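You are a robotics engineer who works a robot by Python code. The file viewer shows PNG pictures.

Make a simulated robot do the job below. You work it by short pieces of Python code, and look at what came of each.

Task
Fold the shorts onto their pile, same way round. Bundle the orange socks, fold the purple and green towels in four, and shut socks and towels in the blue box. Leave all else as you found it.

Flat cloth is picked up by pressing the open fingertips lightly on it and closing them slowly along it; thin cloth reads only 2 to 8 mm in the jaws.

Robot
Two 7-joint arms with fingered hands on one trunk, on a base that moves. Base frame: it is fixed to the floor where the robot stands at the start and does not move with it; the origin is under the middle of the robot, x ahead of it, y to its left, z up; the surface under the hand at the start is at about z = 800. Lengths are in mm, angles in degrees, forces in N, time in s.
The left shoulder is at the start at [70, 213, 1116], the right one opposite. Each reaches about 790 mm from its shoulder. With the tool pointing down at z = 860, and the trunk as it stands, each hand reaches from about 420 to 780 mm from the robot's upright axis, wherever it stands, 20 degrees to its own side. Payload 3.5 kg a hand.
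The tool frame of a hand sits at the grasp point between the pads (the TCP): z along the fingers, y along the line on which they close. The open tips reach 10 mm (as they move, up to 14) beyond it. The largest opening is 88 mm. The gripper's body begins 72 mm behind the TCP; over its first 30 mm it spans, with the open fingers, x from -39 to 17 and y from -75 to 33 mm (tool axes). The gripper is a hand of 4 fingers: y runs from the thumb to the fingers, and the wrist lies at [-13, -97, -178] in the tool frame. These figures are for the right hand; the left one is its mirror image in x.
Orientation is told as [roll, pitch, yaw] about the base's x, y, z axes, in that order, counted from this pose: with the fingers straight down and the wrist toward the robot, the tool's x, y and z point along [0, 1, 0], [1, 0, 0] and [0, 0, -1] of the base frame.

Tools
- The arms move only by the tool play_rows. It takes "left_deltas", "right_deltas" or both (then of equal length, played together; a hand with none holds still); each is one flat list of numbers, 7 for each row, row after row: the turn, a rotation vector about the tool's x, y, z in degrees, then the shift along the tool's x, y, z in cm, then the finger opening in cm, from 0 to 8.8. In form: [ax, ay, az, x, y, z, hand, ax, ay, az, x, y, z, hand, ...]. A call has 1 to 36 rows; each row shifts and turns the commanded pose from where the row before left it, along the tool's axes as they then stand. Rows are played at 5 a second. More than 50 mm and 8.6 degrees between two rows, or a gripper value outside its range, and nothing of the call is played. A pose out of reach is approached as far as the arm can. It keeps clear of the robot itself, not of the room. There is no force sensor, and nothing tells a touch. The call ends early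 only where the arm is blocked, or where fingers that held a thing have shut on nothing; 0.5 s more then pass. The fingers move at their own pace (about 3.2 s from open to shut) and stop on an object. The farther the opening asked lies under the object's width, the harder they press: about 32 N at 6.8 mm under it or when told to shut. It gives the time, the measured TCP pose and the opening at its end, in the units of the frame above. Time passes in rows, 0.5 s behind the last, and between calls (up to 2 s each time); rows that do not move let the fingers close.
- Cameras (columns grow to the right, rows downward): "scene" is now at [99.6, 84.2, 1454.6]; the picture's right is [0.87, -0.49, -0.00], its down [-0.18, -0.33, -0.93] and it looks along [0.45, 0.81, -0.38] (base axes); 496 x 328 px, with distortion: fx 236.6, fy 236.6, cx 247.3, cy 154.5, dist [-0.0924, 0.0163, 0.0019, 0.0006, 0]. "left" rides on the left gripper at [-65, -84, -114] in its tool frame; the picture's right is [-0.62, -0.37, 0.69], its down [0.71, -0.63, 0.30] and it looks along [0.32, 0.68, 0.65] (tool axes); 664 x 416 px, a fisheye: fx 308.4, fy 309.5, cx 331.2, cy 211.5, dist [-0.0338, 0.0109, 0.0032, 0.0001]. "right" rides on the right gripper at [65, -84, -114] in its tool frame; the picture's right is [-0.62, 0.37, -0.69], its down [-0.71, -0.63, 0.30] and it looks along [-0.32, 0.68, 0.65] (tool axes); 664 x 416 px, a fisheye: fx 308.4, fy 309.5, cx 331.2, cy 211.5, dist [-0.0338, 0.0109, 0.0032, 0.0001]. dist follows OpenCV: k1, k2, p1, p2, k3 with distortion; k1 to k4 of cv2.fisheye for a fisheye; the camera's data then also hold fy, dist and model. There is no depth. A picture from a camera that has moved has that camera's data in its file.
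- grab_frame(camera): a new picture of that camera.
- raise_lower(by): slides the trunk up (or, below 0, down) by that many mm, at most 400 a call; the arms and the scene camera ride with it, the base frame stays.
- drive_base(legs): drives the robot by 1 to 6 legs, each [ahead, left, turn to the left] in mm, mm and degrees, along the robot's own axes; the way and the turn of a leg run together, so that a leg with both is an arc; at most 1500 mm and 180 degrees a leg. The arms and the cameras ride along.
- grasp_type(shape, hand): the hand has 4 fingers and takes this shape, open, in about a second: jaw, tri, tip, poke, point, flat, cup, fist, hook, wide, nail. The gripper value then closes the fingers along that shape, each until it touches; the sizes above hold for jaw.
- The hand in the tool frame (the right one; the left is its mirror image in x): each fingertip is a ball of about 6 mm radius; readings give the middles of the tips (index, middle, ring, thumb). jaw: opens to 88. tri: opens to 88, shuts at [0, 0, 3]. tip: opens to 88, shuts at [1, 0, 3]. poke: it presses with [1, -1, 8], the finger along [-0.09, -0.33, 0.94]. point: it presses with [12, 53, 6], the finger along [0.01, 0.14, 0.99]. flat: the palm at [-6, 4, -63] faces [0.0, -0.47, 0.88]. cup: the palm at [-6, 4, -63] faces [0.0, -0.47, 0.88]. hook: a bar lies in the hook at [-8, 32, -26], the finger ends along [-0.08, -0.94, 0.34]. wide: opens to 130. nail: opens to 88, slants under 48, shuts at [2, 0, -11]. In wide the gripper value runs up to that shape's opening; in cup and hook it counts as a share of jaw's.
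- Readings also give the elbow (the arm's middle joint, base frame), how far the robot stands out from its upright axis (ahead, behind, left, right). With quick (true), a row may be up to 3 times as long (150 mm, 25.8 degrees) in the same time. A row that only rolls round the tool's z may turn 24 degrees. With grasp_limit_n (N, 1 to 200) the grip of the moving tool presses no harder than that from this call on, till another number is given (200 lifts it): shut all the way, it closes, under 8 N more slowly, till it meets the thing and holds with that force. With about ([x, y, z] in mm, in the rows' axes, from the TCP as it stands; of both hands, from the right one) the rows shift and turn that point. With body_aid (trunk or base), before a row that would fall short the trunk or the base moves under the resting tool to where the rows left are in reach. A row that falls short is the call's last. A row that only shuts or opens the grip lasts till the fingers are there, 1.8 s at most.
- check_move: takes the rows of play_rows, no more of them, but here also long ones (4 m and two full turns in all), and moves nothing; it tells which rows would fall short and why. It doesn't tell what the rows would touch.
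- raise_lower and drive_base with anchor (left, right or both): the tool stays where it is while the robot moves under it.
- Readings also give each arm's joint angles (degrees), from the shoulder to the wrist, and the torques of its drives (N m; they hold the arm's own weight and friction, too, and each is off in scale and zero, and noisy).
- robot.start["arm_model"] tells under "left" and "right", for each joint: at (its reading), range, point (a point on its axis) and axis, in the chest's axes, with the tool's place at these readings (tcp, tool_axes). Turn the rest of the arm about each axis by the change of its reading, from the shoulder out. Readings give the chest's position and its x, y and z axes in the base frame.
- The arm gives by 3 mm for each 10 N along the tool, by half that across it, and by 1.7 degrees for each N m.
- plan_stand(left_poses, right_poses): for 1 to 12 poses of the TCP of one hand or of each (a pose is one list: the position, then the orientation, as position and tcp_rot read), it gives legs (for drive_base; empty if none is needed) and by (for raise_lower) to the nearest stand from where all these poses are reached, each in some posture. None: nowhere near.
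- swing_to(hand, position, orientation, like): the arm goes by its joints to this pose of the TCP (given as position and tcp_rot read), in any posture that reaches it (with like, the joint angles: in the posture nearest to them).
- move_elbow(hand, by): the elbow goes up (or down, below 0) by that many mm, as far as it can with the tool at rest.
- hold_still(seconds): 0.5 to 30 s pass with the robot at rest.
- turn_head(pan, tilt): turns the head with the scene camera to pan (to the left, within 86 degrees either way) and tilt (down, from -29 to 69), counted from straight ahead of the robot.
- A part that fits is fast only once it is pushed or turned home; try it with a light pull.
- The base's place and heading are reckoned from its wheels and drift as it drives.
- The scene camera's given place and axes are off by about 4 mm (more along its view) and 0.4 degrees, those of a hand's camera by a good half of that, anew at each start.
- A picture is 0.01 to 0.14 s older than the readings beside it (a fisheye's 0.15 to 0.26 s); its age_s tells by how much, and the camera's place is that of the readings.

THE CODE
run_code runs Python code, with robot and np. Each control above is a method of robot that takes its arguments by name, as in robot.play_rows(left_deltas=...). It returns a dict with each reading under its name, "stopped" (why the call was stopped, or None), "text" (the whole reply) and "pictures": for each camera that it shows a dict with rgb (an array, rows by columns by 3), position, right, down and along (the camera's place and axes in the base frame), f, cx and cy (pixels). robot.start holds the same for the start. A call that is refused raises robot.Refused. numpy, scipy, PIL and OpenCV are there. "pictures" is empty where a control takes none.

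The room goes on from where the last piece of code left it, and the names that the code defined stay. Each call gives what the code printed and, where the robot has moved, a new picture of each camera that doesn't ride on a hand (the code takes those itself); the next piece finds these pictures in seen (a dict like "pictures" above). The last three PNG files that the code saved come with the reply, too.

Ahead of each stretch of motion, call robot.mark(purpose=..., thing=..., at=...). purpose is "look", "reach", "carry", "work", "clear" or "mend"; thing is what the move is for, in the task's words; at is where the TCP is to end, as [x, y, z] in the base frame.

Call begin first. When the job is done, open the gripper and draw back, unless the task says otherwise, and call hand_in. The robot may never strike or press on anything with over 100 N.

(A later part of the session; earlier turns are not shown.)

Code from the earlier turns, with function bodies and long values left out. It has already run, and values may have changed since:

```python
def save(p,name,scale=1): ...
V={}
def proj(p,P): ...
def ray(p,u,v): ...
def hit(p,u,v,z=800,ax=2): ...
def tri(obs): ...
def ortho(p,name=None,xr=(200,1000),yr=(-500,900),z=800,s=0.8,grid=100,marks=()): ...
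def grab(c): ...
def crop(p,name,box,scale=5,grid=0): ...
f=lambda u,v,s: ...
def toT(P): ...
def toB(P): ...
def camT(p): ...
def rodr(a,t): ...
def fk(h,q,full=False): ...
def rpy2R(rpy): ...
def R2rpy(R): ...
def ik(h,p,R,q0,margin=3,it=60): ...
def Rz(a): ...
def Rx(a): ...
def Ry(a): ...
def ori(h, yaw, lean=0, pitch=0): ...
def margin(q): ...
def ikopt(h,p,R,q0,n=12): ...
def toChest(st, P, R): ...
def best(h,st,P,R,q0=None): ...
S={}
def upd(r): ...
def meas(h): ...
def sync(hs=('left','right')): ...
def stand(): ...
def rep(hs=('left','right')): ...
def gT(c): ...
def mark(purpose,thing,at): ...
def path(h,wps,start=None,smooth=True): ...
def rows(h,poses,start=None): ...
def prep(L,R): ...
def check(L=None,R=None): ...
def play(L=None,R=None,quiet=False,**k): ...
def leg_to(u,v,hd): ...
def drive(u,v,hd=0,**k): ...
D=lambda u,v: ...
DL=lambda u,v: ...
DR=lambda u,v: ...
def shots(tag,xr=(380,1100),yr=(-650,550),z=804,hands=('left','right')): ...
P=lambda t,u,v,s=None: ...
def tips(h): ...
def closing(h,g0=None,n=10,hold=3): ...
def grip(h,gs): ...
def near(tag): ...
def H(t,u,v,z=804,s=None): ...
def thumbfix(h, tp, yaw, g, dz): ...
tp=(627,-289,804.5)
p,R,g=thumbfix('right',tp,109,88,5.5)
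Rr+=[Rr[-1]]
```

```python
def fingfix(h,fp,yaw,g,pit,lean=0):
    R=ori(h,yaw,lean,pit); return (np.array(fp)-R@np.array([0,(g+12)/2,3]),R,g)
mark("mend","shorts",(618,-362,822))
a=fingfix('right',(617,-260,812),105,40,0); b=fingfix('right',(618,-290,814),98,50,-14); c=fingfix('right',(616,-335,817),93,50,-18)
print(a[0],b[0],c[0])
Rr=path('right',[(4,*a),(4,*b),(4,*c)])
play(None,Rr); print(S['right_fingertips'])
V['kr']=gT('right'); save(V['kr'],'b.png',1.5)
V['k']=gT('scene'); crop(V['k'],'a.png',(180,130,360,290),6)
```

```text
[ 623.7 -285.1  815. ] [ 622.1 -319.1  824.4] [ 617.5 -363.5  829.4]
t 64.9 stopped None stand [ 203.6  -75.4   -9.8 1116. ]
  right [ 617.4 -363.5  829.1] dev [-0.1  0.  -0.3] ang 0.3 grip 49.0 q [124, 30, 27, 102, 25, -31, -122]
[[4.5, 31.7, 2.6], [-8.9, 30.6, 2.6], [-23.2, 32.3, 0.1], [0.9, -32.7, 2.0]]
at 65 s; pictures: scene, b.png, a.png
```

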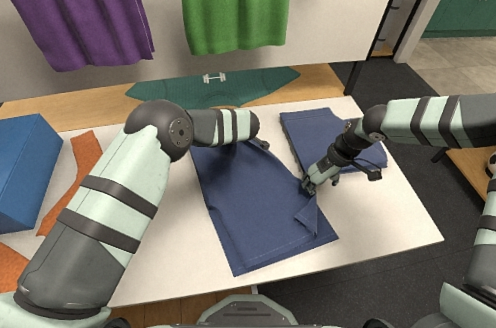

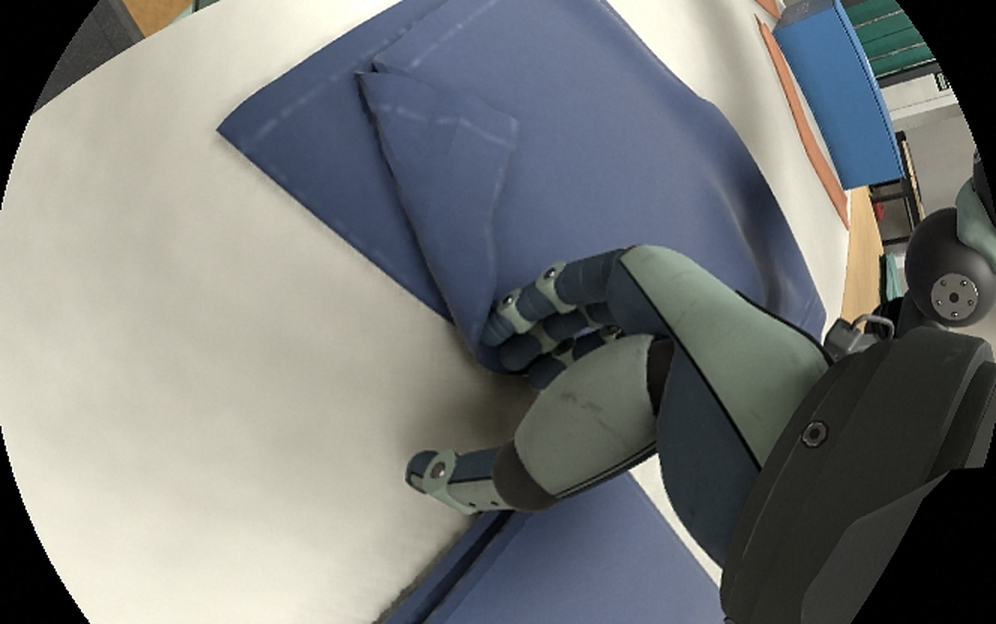

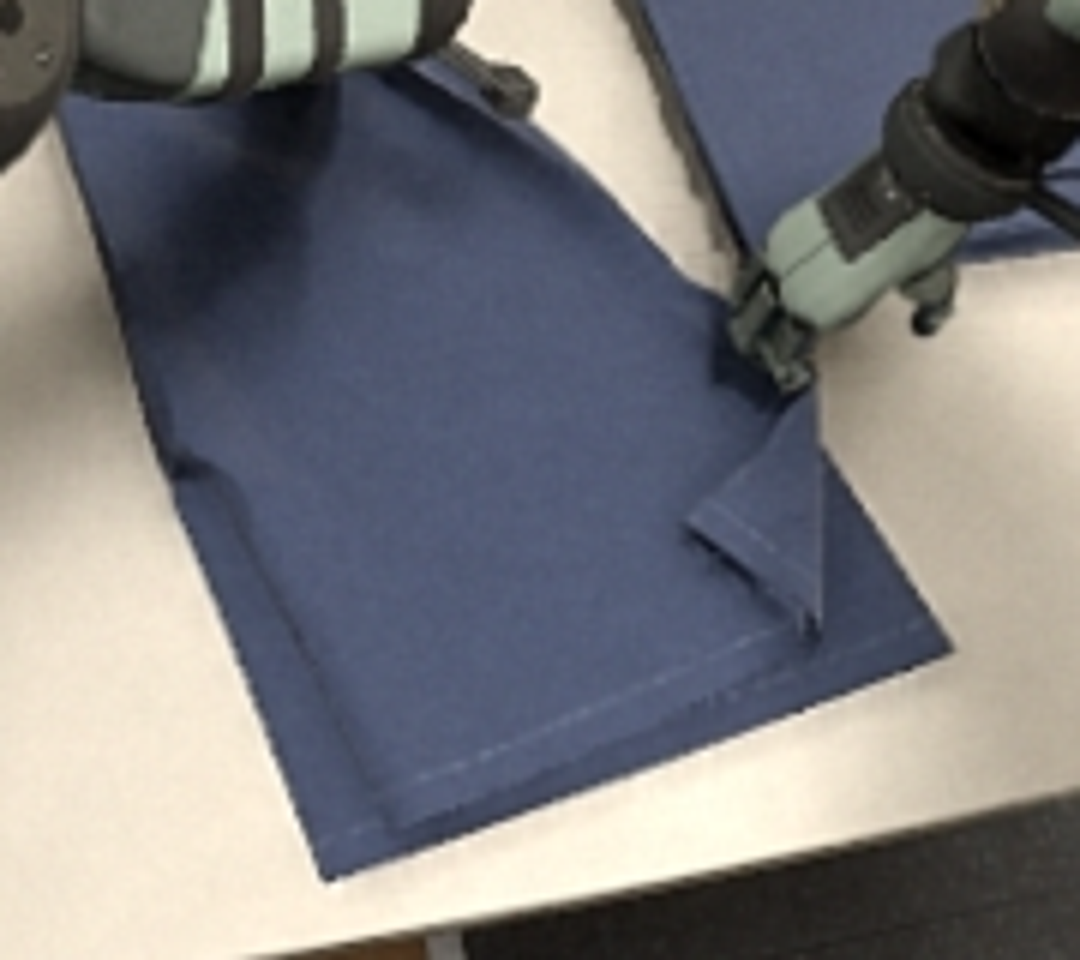

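```python
print(H('k',(180+688/6)*2.2,(130+523/6)*2.2,815),H('k',(180+820/6)*2.2,(130+635/6)*2.2,812),H('kr',517,120,815),H('kr',360,72,812),H('kr',217,129))
mark("mend","shorts",(505,-405,828))
W=[(4,*fingfix('right',(618,-297,811),95,50,-16)),(4,*fingfix('right',(560,-297,811),92,50,-16)),(4,*fingfix('right',(528,-330,813),88,50,-16)),(4,*fingfix('right',(505,-385,817),85,50,-16))]
play(None,path('right',W))
V['kr']=gT('right'); save(V['kr'],'b.png',1.5)
V['k']=gT('scene'); crop(V['k'],'a.png',(180,130,360,290),6)
```

```text
[ 561.  -266.7  815. ] [ 502.8 -308.9  812. ] [ 553.  -257.7  815. ] [ 499.1 -307.1  812. ] [ 486.1 -365.   804. ]
t 69.2 stopped None stand [ 203.6  -75.4   -9.8 1116.2]
  right [ 503.  -413.5  829. ] dev [0.5 0.3 0.6] ang 0.4 grip 48.8 q [140, 52, 13, 124, 31, -19, -126]
at 69 s; pictures: scene, b.png, a.png
```

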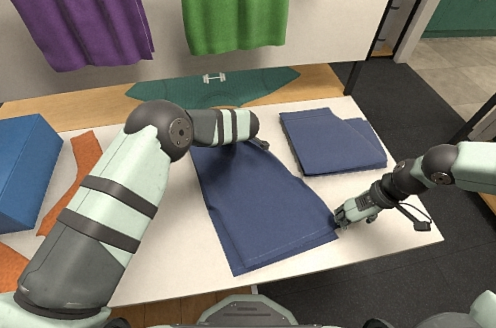

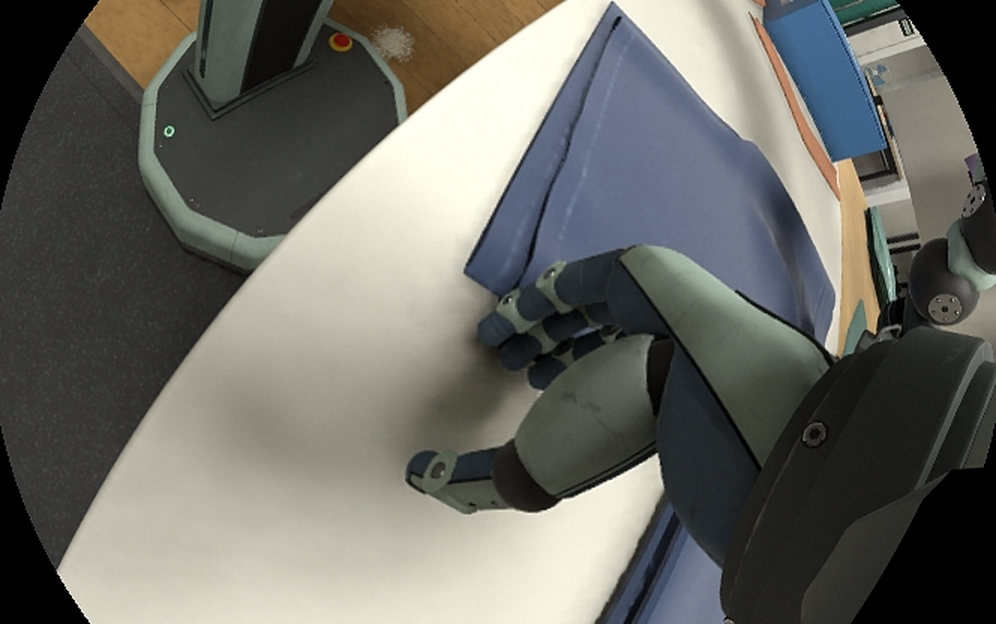

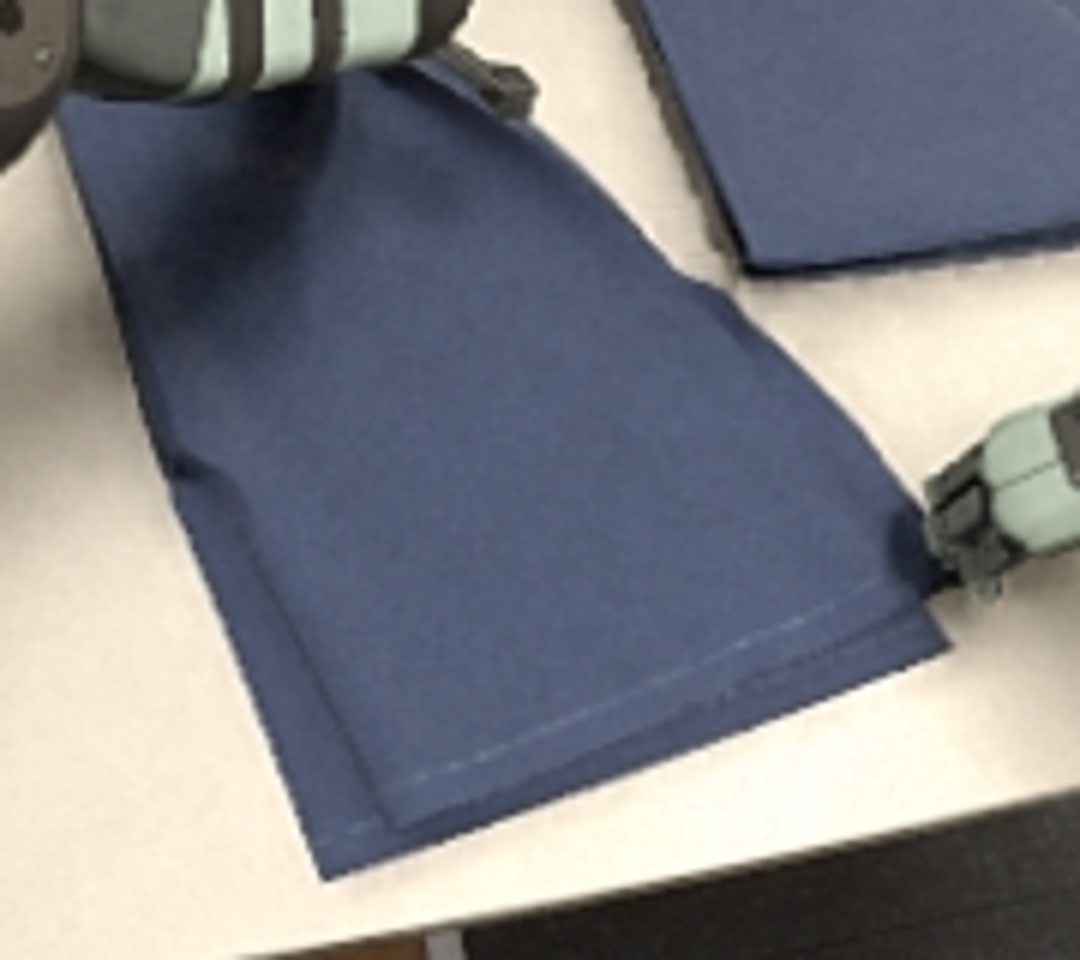

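```python
mark("clear","shorts",(820,-120,930))
L=path('left',[(3,(882,-165,824),ori('left',-15,18,8),20),(7,(886,-168,824),ori('left',-12,18,6),70),(3,(886,-172,850),None,80),(6,(790,-60,950),ori('left',-10,0,0),80)])
Rr=path('right',[(3,(503,-420,865),ori('right',75,0,-8),80),(11,(600,-400,950),ori('right',20,0,0),80)])
check(L,Rr); play(L,Rr); shots('m')
```

```text
left n 19 max step 42 mm 3.2 deg
right n 19 max step 16 mm 5.0 deg
every row is in reach
left fingertips at the last pose, as now bent (base frame): [[751.0, 267.0, 944.0], [748.0, 281.0, 945.0], [737.0, 293.0, 948.0], [738.0, 268.0, 946.0]]
right fingertips at the last pose, as now bent (base frame): [[730.0, -92.0, 947.0], [740.0, -102.0, 947.0], [749.0, -112.0, 950.0], [688.0, -139.0, 948.0]]
t 73.4 stopped None stand [ 203.6  -75.4   -9.8 1115.8]
  left [789.5 -59.7 949.1] dev [-0.5  0.3 -0.9] ang 0.2 grip 81.4 q [129, 19, 47, 101, 48, 5, -11]
  right [ 600.4 -398.7  950. ] dev [0.4 1.3 0. ] ang 0.4 grip 80.6 q [158, 59, 20, 128, 34, -2, -61]
at 74 s; pictures: scene, a.png, b.png, c.png
```

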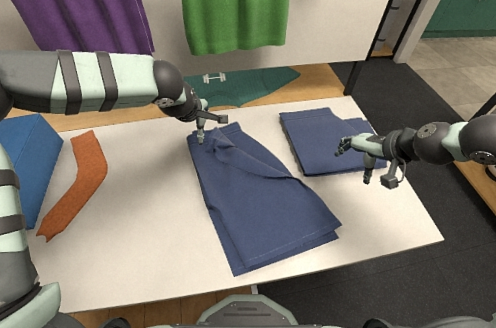

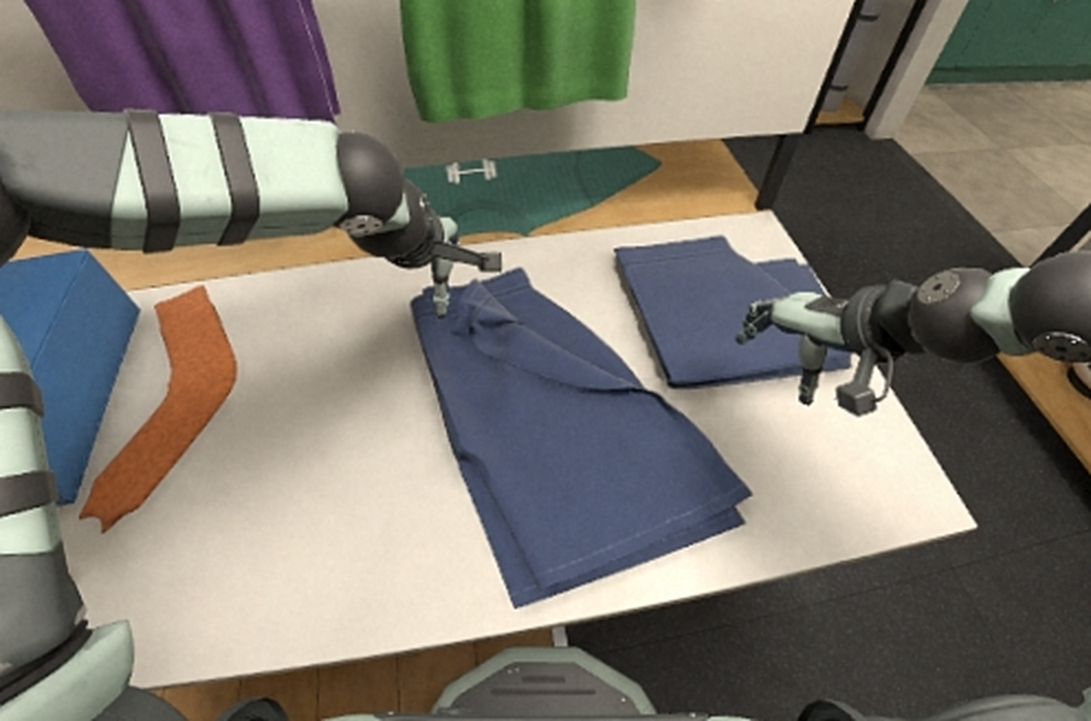

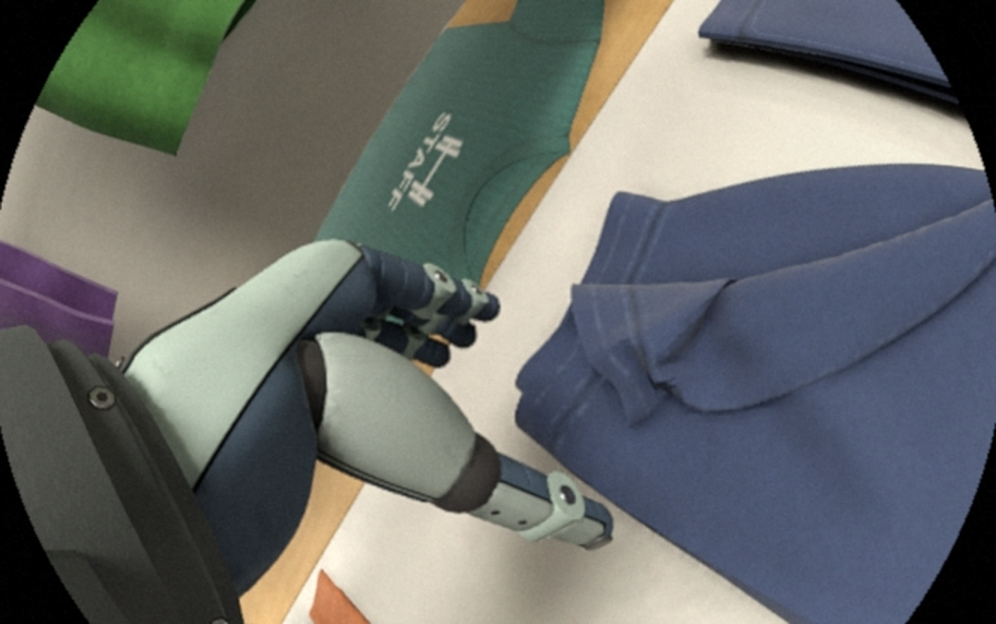

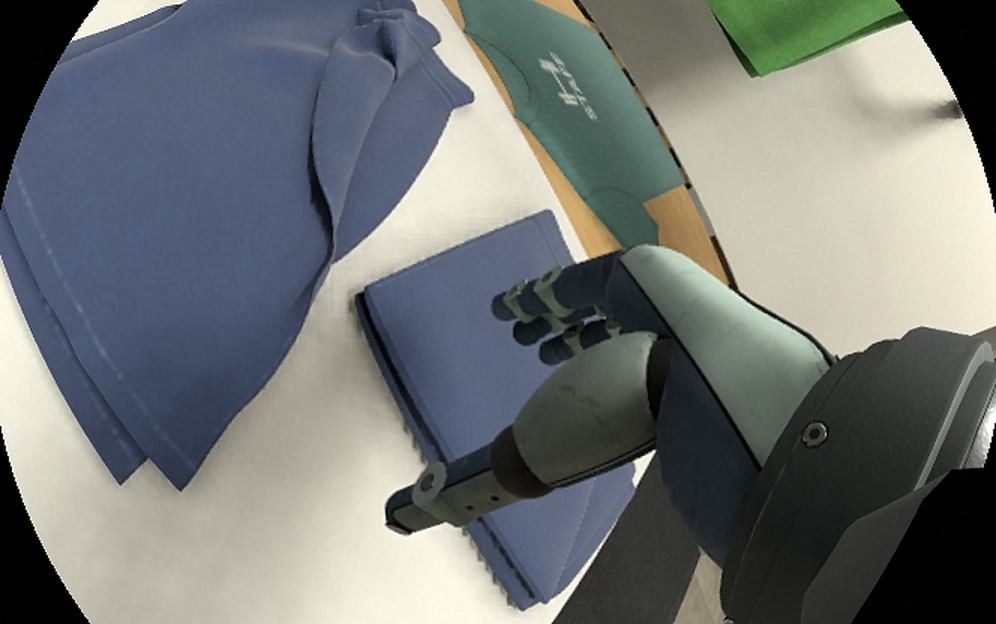

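```python
ortho(V['m'],'a.png',xr=(420,980),yr=(-420,80),z=812,s=1.8,grid=50)
ortho(V['ml'],'b.png',xr=(620,980),yr=(-420,80),z=812,s=2,grid=50)
ortho(V['mr'],'c.png',xr=(420,980),yr=(-420,80),z=812,s=1.8,grid=50)
print(tri([P('ml',631,424),P('mr',357,10)]),tri([P('ml',735,280),P('mr',395,80)]),tri([P('ml',572,287),P('mr',440,38)]),tri([P('ml',613,192),P('mr',473,98)]))
```

```text
(array([818.7, -46.1, 810.3]), [2.5, 2.5]) (array([ 815.5, -152.5,  814.4]), [2.8, 2.8]) (array([911.5, -89.9, 823.9]), [2.6, 2.6]) (array([ 943. , -165.7,  806.5]), [5.9, 5.9])
at 74 s; pictures: a.png, b.png, c.png
```

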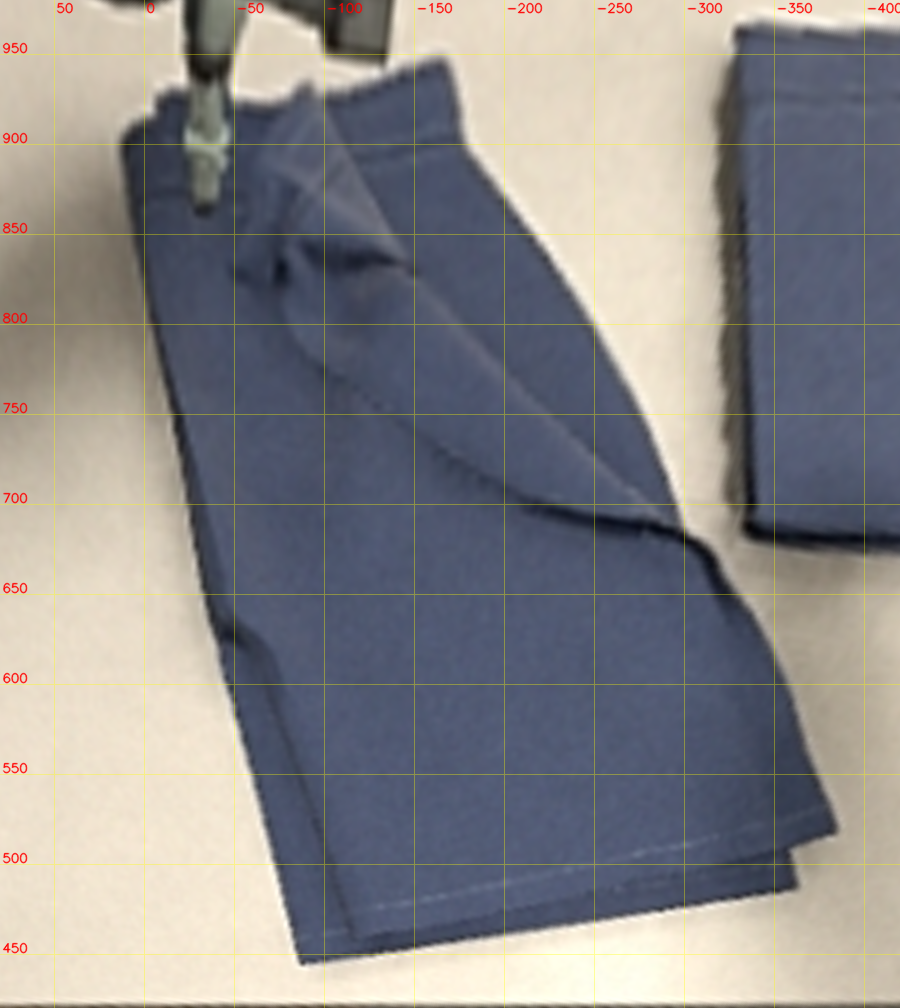

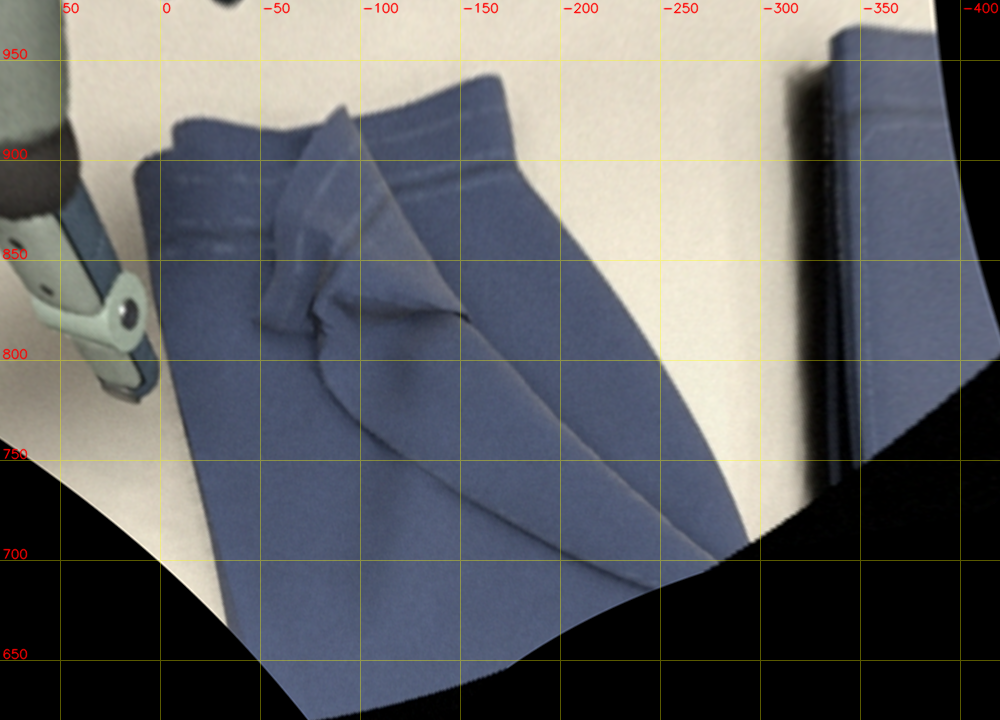

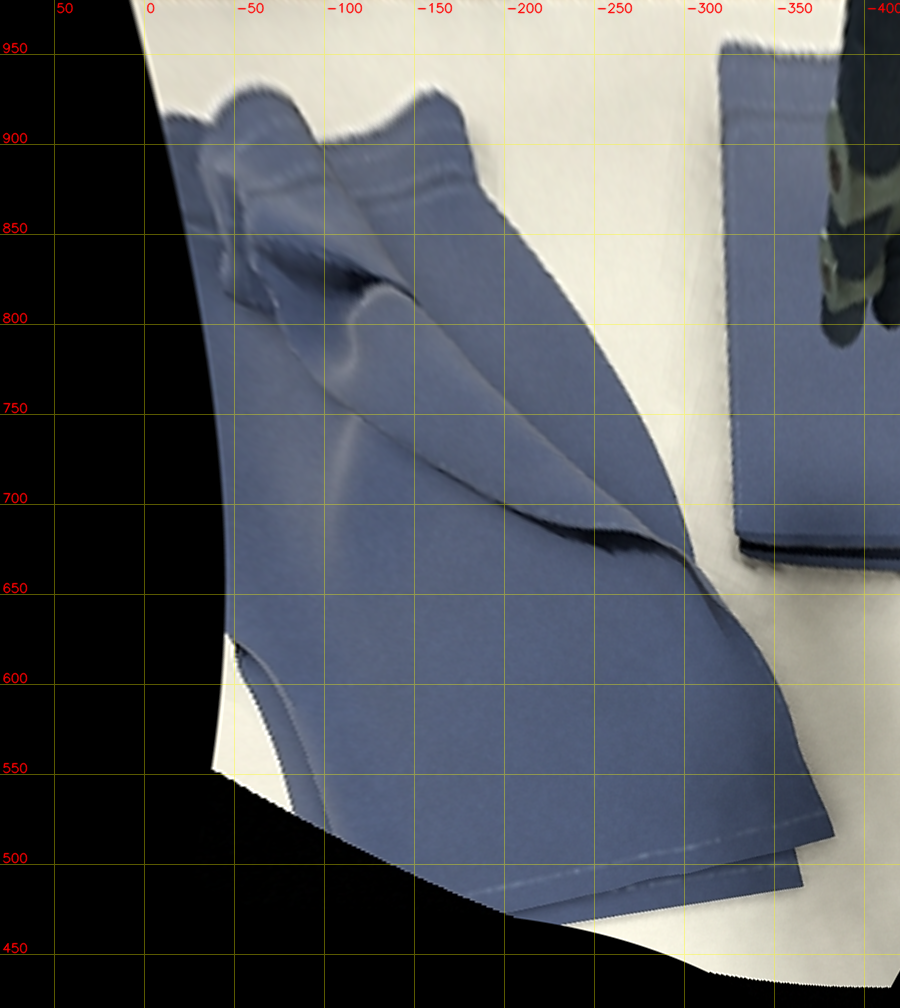

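```python
print('panel leg top',tri([P('e2',885,127),P('h',788,136)]),'table FR',tri([P('e2',862,199),P('h',772,210)]))
print('green BL',tri([P('m',431,123),P('ml',177,155),P('e2',590,105)]),'green BR',tri([P('m',627,96),P('mr',757,77),P('e2',768,84)]))
print('purple BR',tri([P('m',335,130),P('ml',113,322),P('e2',500,110)]),'purple BR back',tri([P('m',341,113),P('ml',117,293)]))
print('pile', tri([P('m',671,383),P('mr',364,289)]),tri([P('m',614,248),P('mr',552,210),P('ml',700,34)]),tri([P('m',850,352),P('mr',548,598)]))
def thumbat(h,tp,yaw,g,pit,lean=0):
    R=ori(h,yaw,lean,pit); return (np.array(tp)-R@np.array([0,-(g+12)/2,2]),R,g)
W=[(6,*thumbat('right',(640,-240,835),0,80,25)),(3,*thumbat('right',(655,-236,811),0,80,25)),(4,*thumbat('right',(705,-236,811),0,80,25)),(4,*thumbat('right',(765,-212,811),0,80,25)),(4,*thumbat('right',(825,-182,812),0,80,25))]
Rr=path('right',W); L=path('left',[(8,(720,20,960),None,None)])
check(L,Rr)
```

```text
panel leg top (array([1030.2, -630. ,  960.8]), [0.1, 0.1]) table FR (array([1004.2, -635.8,  825.4]), [1.0, 1.0])
green BL (array([ 931.2,  -62. , 1084.7]), [4.2, 8.7, 4.6]) green BR (array([ 946.2, -310.8, 1087.7]), [4.2, 10.3, 6.1])
purple BR (array([ 936.7,   48.3, 1087.8]), [1.0, 2.2, 1.9]) purple BR back (array([ 966.2,   45.2, 1092.4]), [3.0, 3.0])
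pile (array([ 677.7, -332.1,  823.7]), [3.3, 3.3]) (array([ 948.3, -325. ,  823.3]), [4.3, 5.4, 2.7]) (array([ 719.3, -652.7,  769.6]), [3.0, 3.0])
left n 21 max step 20 mm 0.0 deg
right n 21 max step 47 mm 5.3 deg
every row is in reach
left fingertips at the last pose, as now bent (base frame): [[693.0, 321.0, 954.0], [689.0, 336.0, 955.0], [686.0, 349.0, 958.0], [601.0, 303.0, 956.0]]
right fingertips at the last pose, as now bent (base frame): [[901.0, 214.0, 849.0], [906.0, 201.0, 850.0], [911.0, 187.0, 853.0], [826.0, 174.0, 812.0]]
at 74 s; pictures: scene
```

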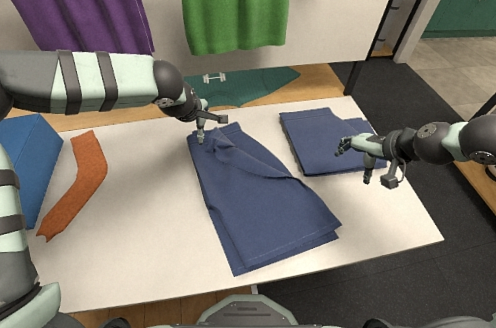

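```python
mark("mend","shorts",W[-1][1])
play(L,Rr); shots('n')
```

```text
t 78.9 stopped None stand [ 203.7  -75.3   -9.8 1116.2]
  left [719.1  21.3 958. ] dev [-0.9  1.3 -2. ] ang 0.2 grip 81.4 q [140, 36, 44, 124, 52, 11, -10]
  right [ 865.2 -181.3  832.4] dev [-0.6  0.7 -0.9] ang 0.3 grip 80.6 q [103, -3, 38, 75, 22, 35, -19]
at 79 s; pictures: scene, a.png, b.png, c.png
```

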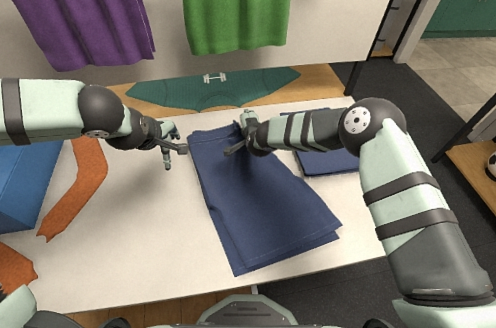

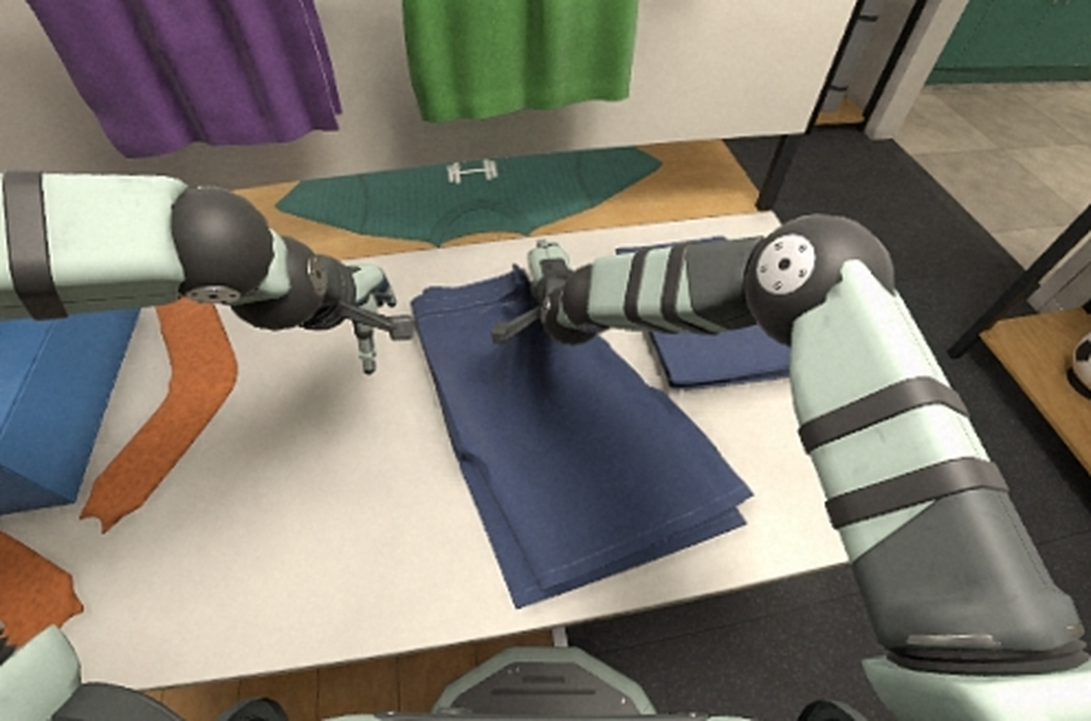

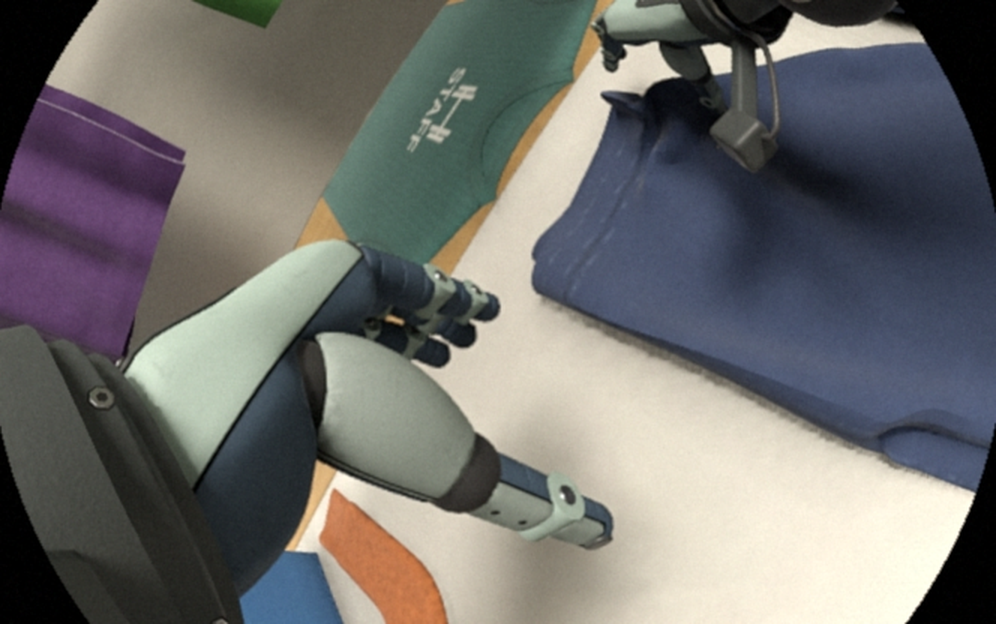

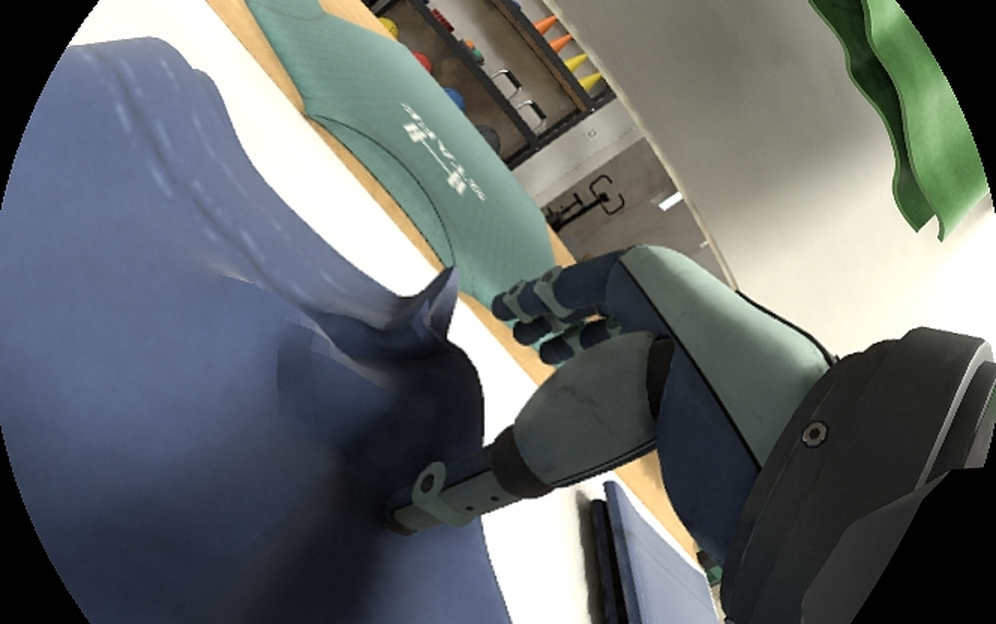

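```python
print(tri([P('nl',603,94),P('nr',456,266)]))
W=[(4,*thumbat('right',(875,-165,813),0,70,25)),(4,*thumbat('right',(925,-168,815),0,60,28)),(3,*thumbat('right',(935,-185,835),0,60,28))]
Rr=path('right',W); check(None,Rr)
mark("mend","shorts",W[-1][1])
play(None,Rr); shots('o')
```

```text
(array([ 931.4, -156.8,  837.5]), [3.0, 3.0])
right n 11 max step 16 mm 0.8 deg
every row is in reach
right fingertips at the last pose, as now bent (base frame): [[992.0, 252.0, 872.0], [998.0, 239.0, 873.0], [1002.0, 226.0, 875.0], [919.0, 213.0, 830.0]]
t 81.7 stopped None stand [ 203.7  -75.3   -9.8 1116.2]
  right [ 968.2 -183.7  853.6] dev [ 2.3  1.3 -0.1] ang 0.2 grip 58.3 q [87, -14, 34, 26, 16, 10, -29]
at 82 s; pictures: scene, a.png, b.png, c.png
```

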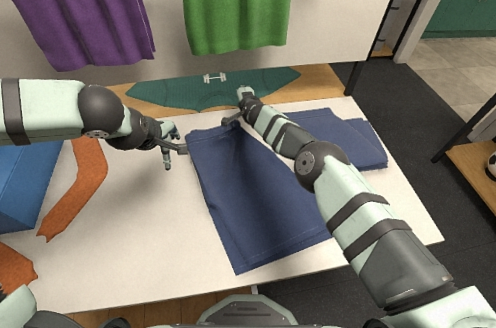

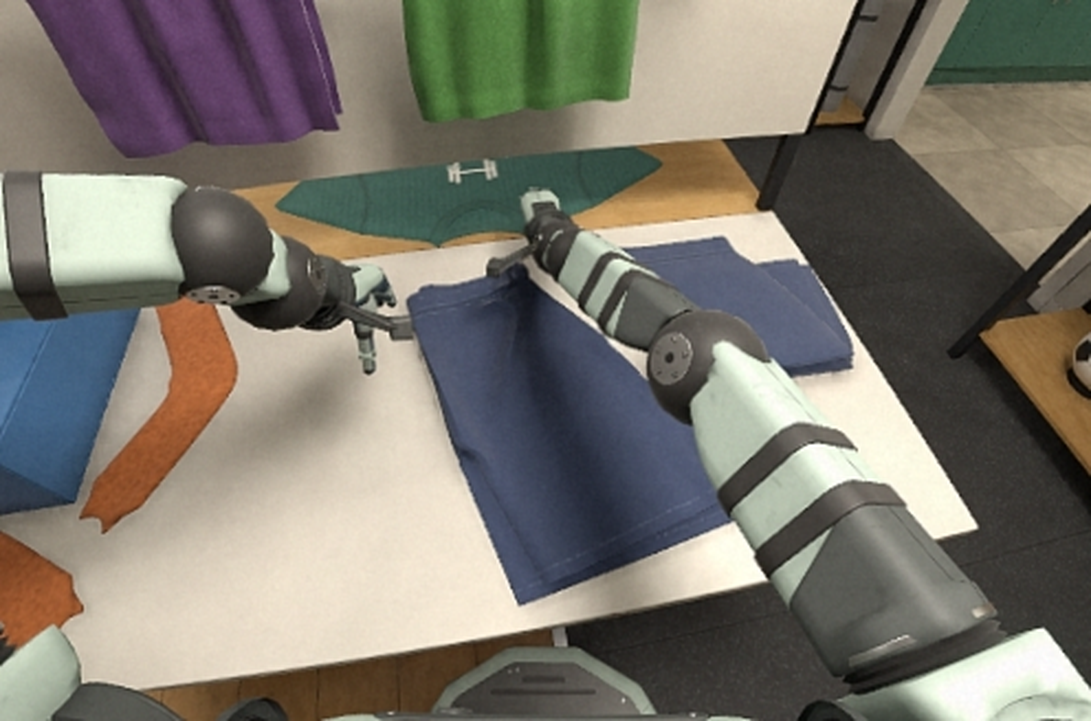

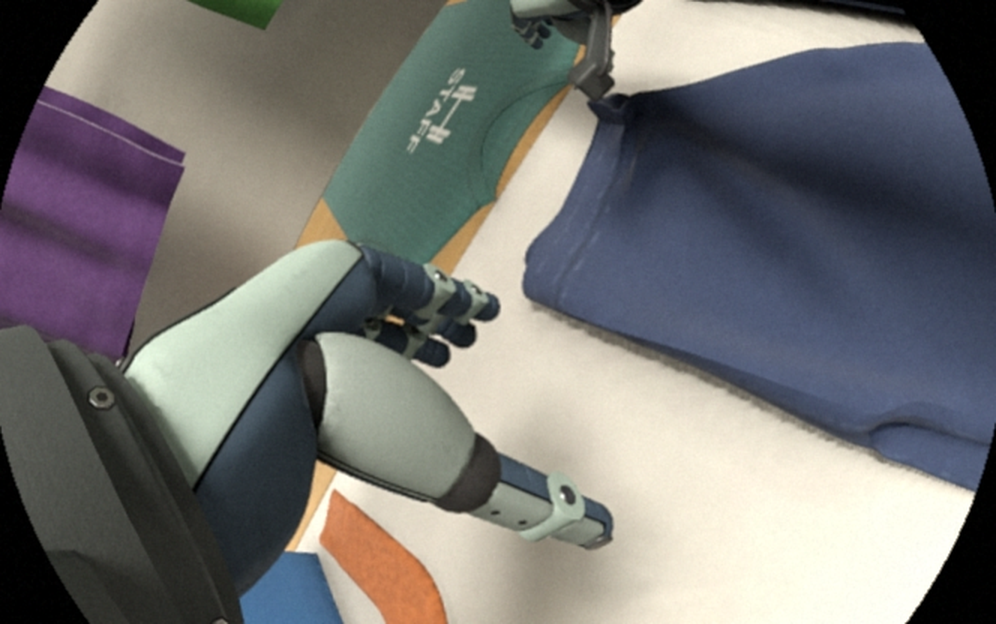

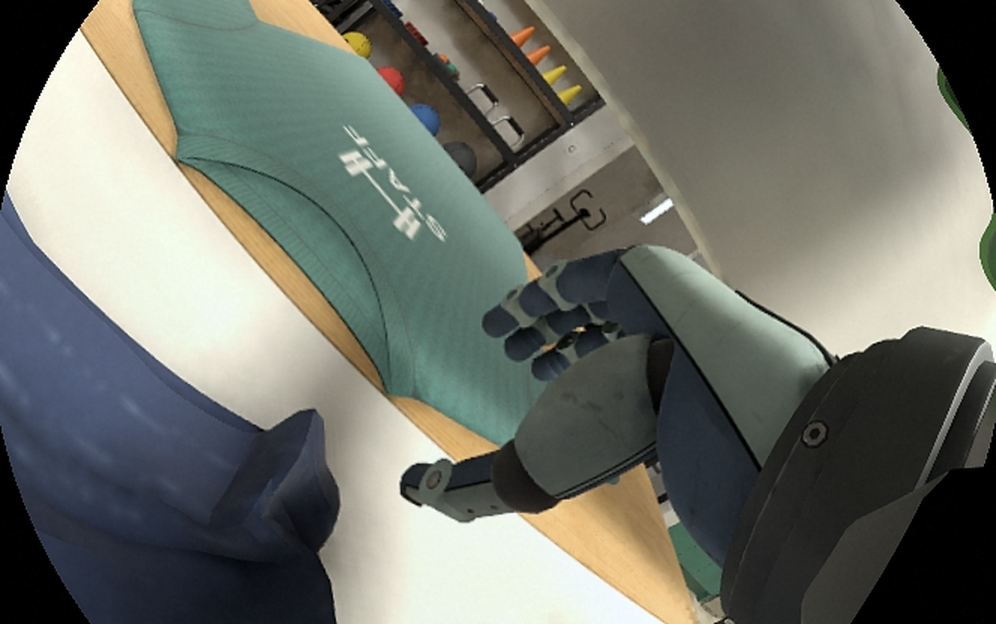

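```python
st=stand()
for h,Pp,o in [('left',(668,-75,808),(11,0,1)),('left',(668,-75,808),(0,0,1)),('right',(700,-250,808),(11,0,1)),('left',(668,-75,1060),(0,0,20)),('right',(700,-250,1060),(11,0,20))]:
    m,q=best(h,st,Pp,ori(h,*o)); print('  ',h,Pp,o,round(m),q.round())
for st in [(215,-400,0,1116),(230,-440,0,1116)]:
  for h,Pp,o in [('left',(965,-378,1046),(0,0,35)),('right',(965,-555,1046),(0,0,35)),('left',(715,-378,845),(0,0,38)),('right',(715,-555,845),(0,0,38)),('left',(640,-378,850),(0,0,38)),('right',(640,-555,850),(0,0,38))]:
    m,q=best(h,st,Pp,ori(h,*o)); print(st,h,Pp,o,round(m),q.round())
mark("clear","shorts",(740,-290,930))
play(None,path('right',[(3,(950,-205,895),ori('right',0,0,24),80),(8,(735,-290,930),ori('right',10,0,3),88)]))
shots('p')
ortho(V['p'],'b.png',xr=(420,1000),yr=(-680,80),z=810,s=1.4,grid=50)
ortho(V['pr'],'c.png',xr=(420,1000),yr=(-680,80),z=810,s=1.4,grid=50)
```

```text
left (668, -75, 808) (11, 0, 1) 20 [114.  -3.  44. 113.  64.  23.  44.]
   left (668, -75, 808) (0, 0, 1) 25 [114.   3.  44. 117.  59.  30.  30.]
   right (700, -250, 808) (11, 0, 1) 38 [103.  29.  54. 106.  35.  27. -41.]
   left (668, -75, 1060) (0, 0, 20) 13 [154.   7.  58. 131.  68.   9.  35.]
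   right (700, -250, 1060) (11, 0, 20) 22 [132.  40.  68. 122.  50.  20. -30.]
(215, -400, 0, 1116) left (965, -378, 1046) (0, 0, 35) 28 [107.   5.  70.  58.  38.  33. -43.]
(215, -400, 0, 1116) right (965, -555, 1046) (0, 0, 35) 49 [109.  26.  67.  72.  29.  31. -52.]
(215, -400, 0, 1116) left (715, -378, 845) (0, 0, 38) -21 [109. -20.  35. 111.  81.  56.  60.]
(215, -400, 0, 1116) right (715, -555, 845) (0, 0, 38) 18 [107.  21.  32. 126.  35.  88.  -3.]
(215, -400, 0, 1116) left (640, -378, 850) (0, 0, 38) 5 [ 85.  15.  52. 128.   1. 110. -52.]
(215, -400, 0, 1116) right (640, -555, 850) (0, 0, 38) 5 [ 76.  43.  68. 139.  62. 105. -13.]
(230, -440, 0, 1116) left (965, -378, 1046) (0, 0, 35) 37 [109.  14.  70.  70.  38.  36. -43.]
(230, -440, 0, 1116) right (965, -555, 1046) (0, 0, 35) 45 [110.  22.  68.  75.  34.  35. -46.]
(230, -440, 0, 1116) left (715, -378, 845) (0, 0, 38) 19 [ 89.  24.  54. 123.  18.  96. -40.]
(230, -440, 0, 1116) right (715, -555, 845) (0, 0, 38) 17 [ 97.  27.  45. 127.  27.  93. -23.]
(230, -440, 0, 1116) left (640, -378, 850) (0, 0, 38) 3 [ 91.  17.  44. 135.   2. 112. -44.]
(230, -440, 0, 1116) right (640, -555, 850) (0, 0, 38) 5 [ 97.  21.  35. 139.  10. 109. -31.]
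t 84.8 stopped None stand [ 203.6  -75.4   -9.8 1115.9]
  right [ 735.4 -288.8  929.8] dev [ 0.4  1.2 -0.2] ang 0.3 grip 82.1 q [133, 23, 35, 108, 25, 7, -30]
at 85 s; pictures: scene, a.png, b.png, c.png
```

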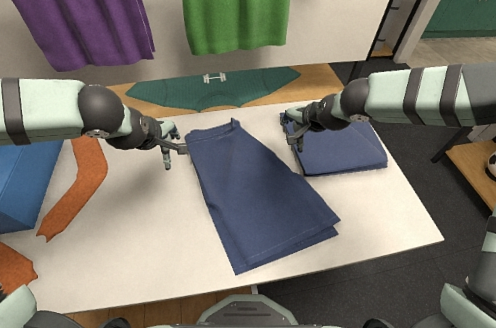

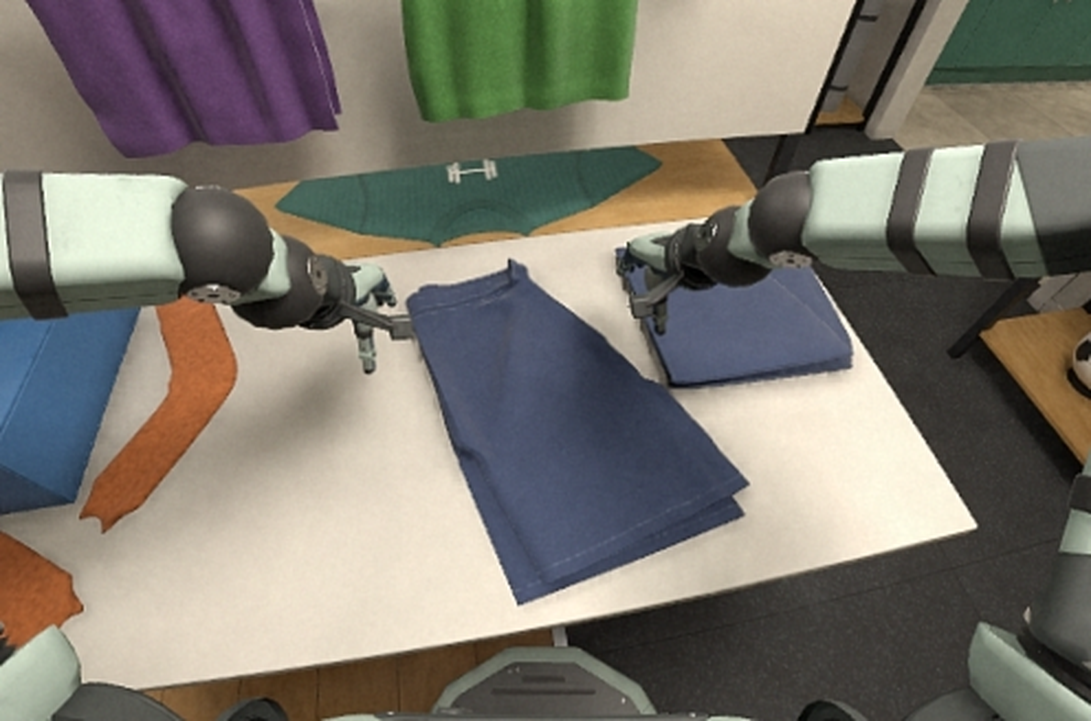

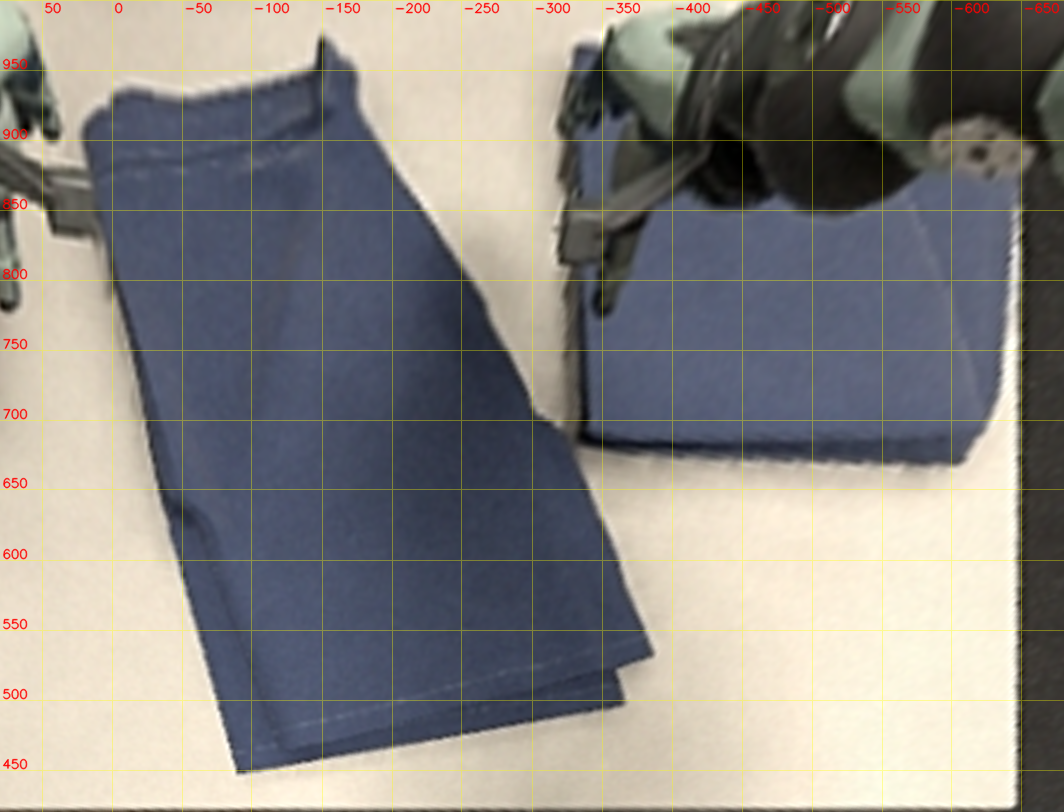

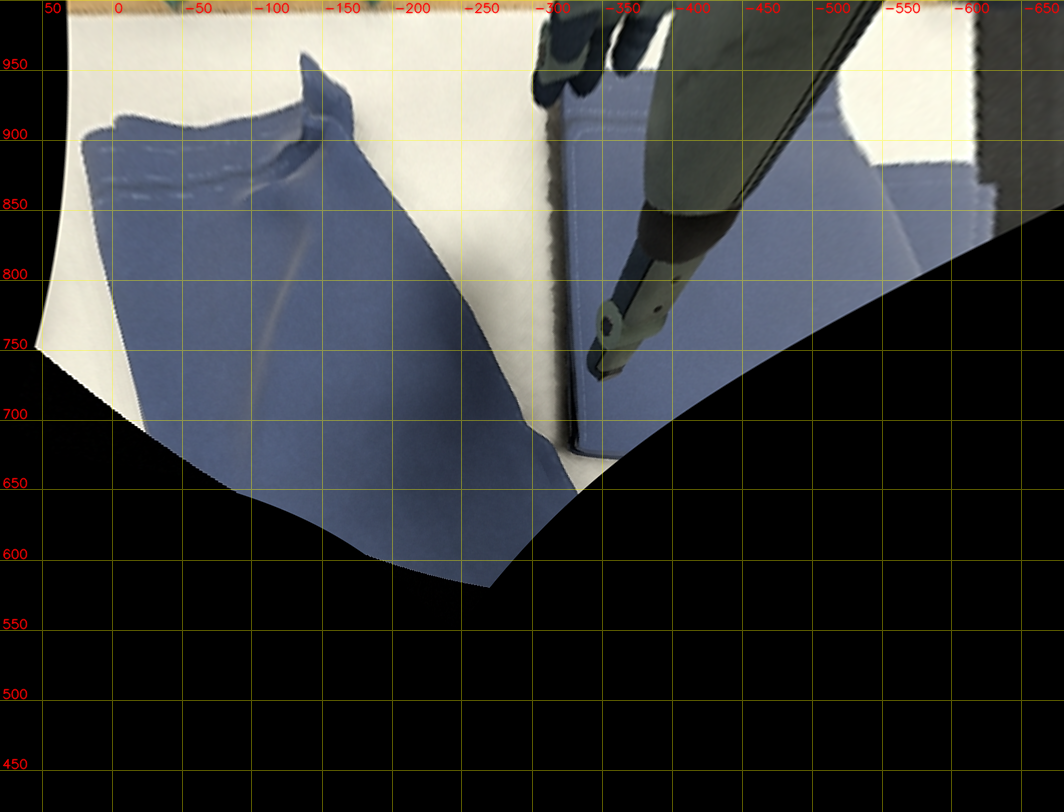

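```python
pl=np.array([674,-72,806.]); pr=np.array([712,-248,805.])
Ol=ori('left',2,0,1.5); Or=ori('right',22,0,1.5)
L=path('left',[(6,pl+[0,0,35],Ol,84),(3,pl+[0,0,6],None,None),(2,pl,None,None)])
Rr=path('right',[(6,pr+[0,0,35],Or,84),(3,pr+[0,0,6],None,None),(2,pr,None,None)])
check(L,Rr)
mark("reach","shorts",pl)
play(L,Rr)
mark("work","shorts",pl)
play(grip('left',[70,58,46,34]),grip('right',[70,58,46,34]),grasp_limit_n=20)
near('q')
```

```text
left n 11 max step 37 mm 2.0 deg
right n 11 max step 23 mm 2.0 deg
every row is in reach
left fingertips at the last pose, as now bent (base frame): [[687.0, 228.0, 801.0], [680.0, 241.0, 802.0], [674.0, 253.0, 805.0], [601.0, 191.0, 801.0]]
right fingertips at the last pose, as now bent (base frame): [[780.0, 106.0, 803.0], [792.0, 98.0, 804.0], [802.0, 89.0, 807.0], [716.0, 32.0, 803.0]]
t 87.5 stopped None stand [ 203.6  -75.4   -9.8 1116.1]
  left [673.5 -73.  810.7] dev [-0.5 -1.   4.7] ang 0.2 grip 78.5 q [115, 2, 44, 118, 60, 29, 34]
  right [ 712.  -247.4  809.5] dev [-0.   0.6  4.5] ang 0.3 grip 84.1 q [115, 19, 33, 105, 12, 17, -44]
t 89.6 stopped None stand [ 203.8  -75.3   -9.8 1115.7]
  left [676.5 -74.3 810.6] dev [ 2.5 -2.3  4.6] ang 1.3 grip 26.1 q [115, 1, 44, 118, 61, 30, 35]
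  right [ 713.7 -245.9  809.6] dev [1.7 2.1 4.6] ang 0.7 grip 24.8 q [115, 20, 33, 105, 12, 18, -45]
at 90 s; pictures: scene, a.png, b.png
```

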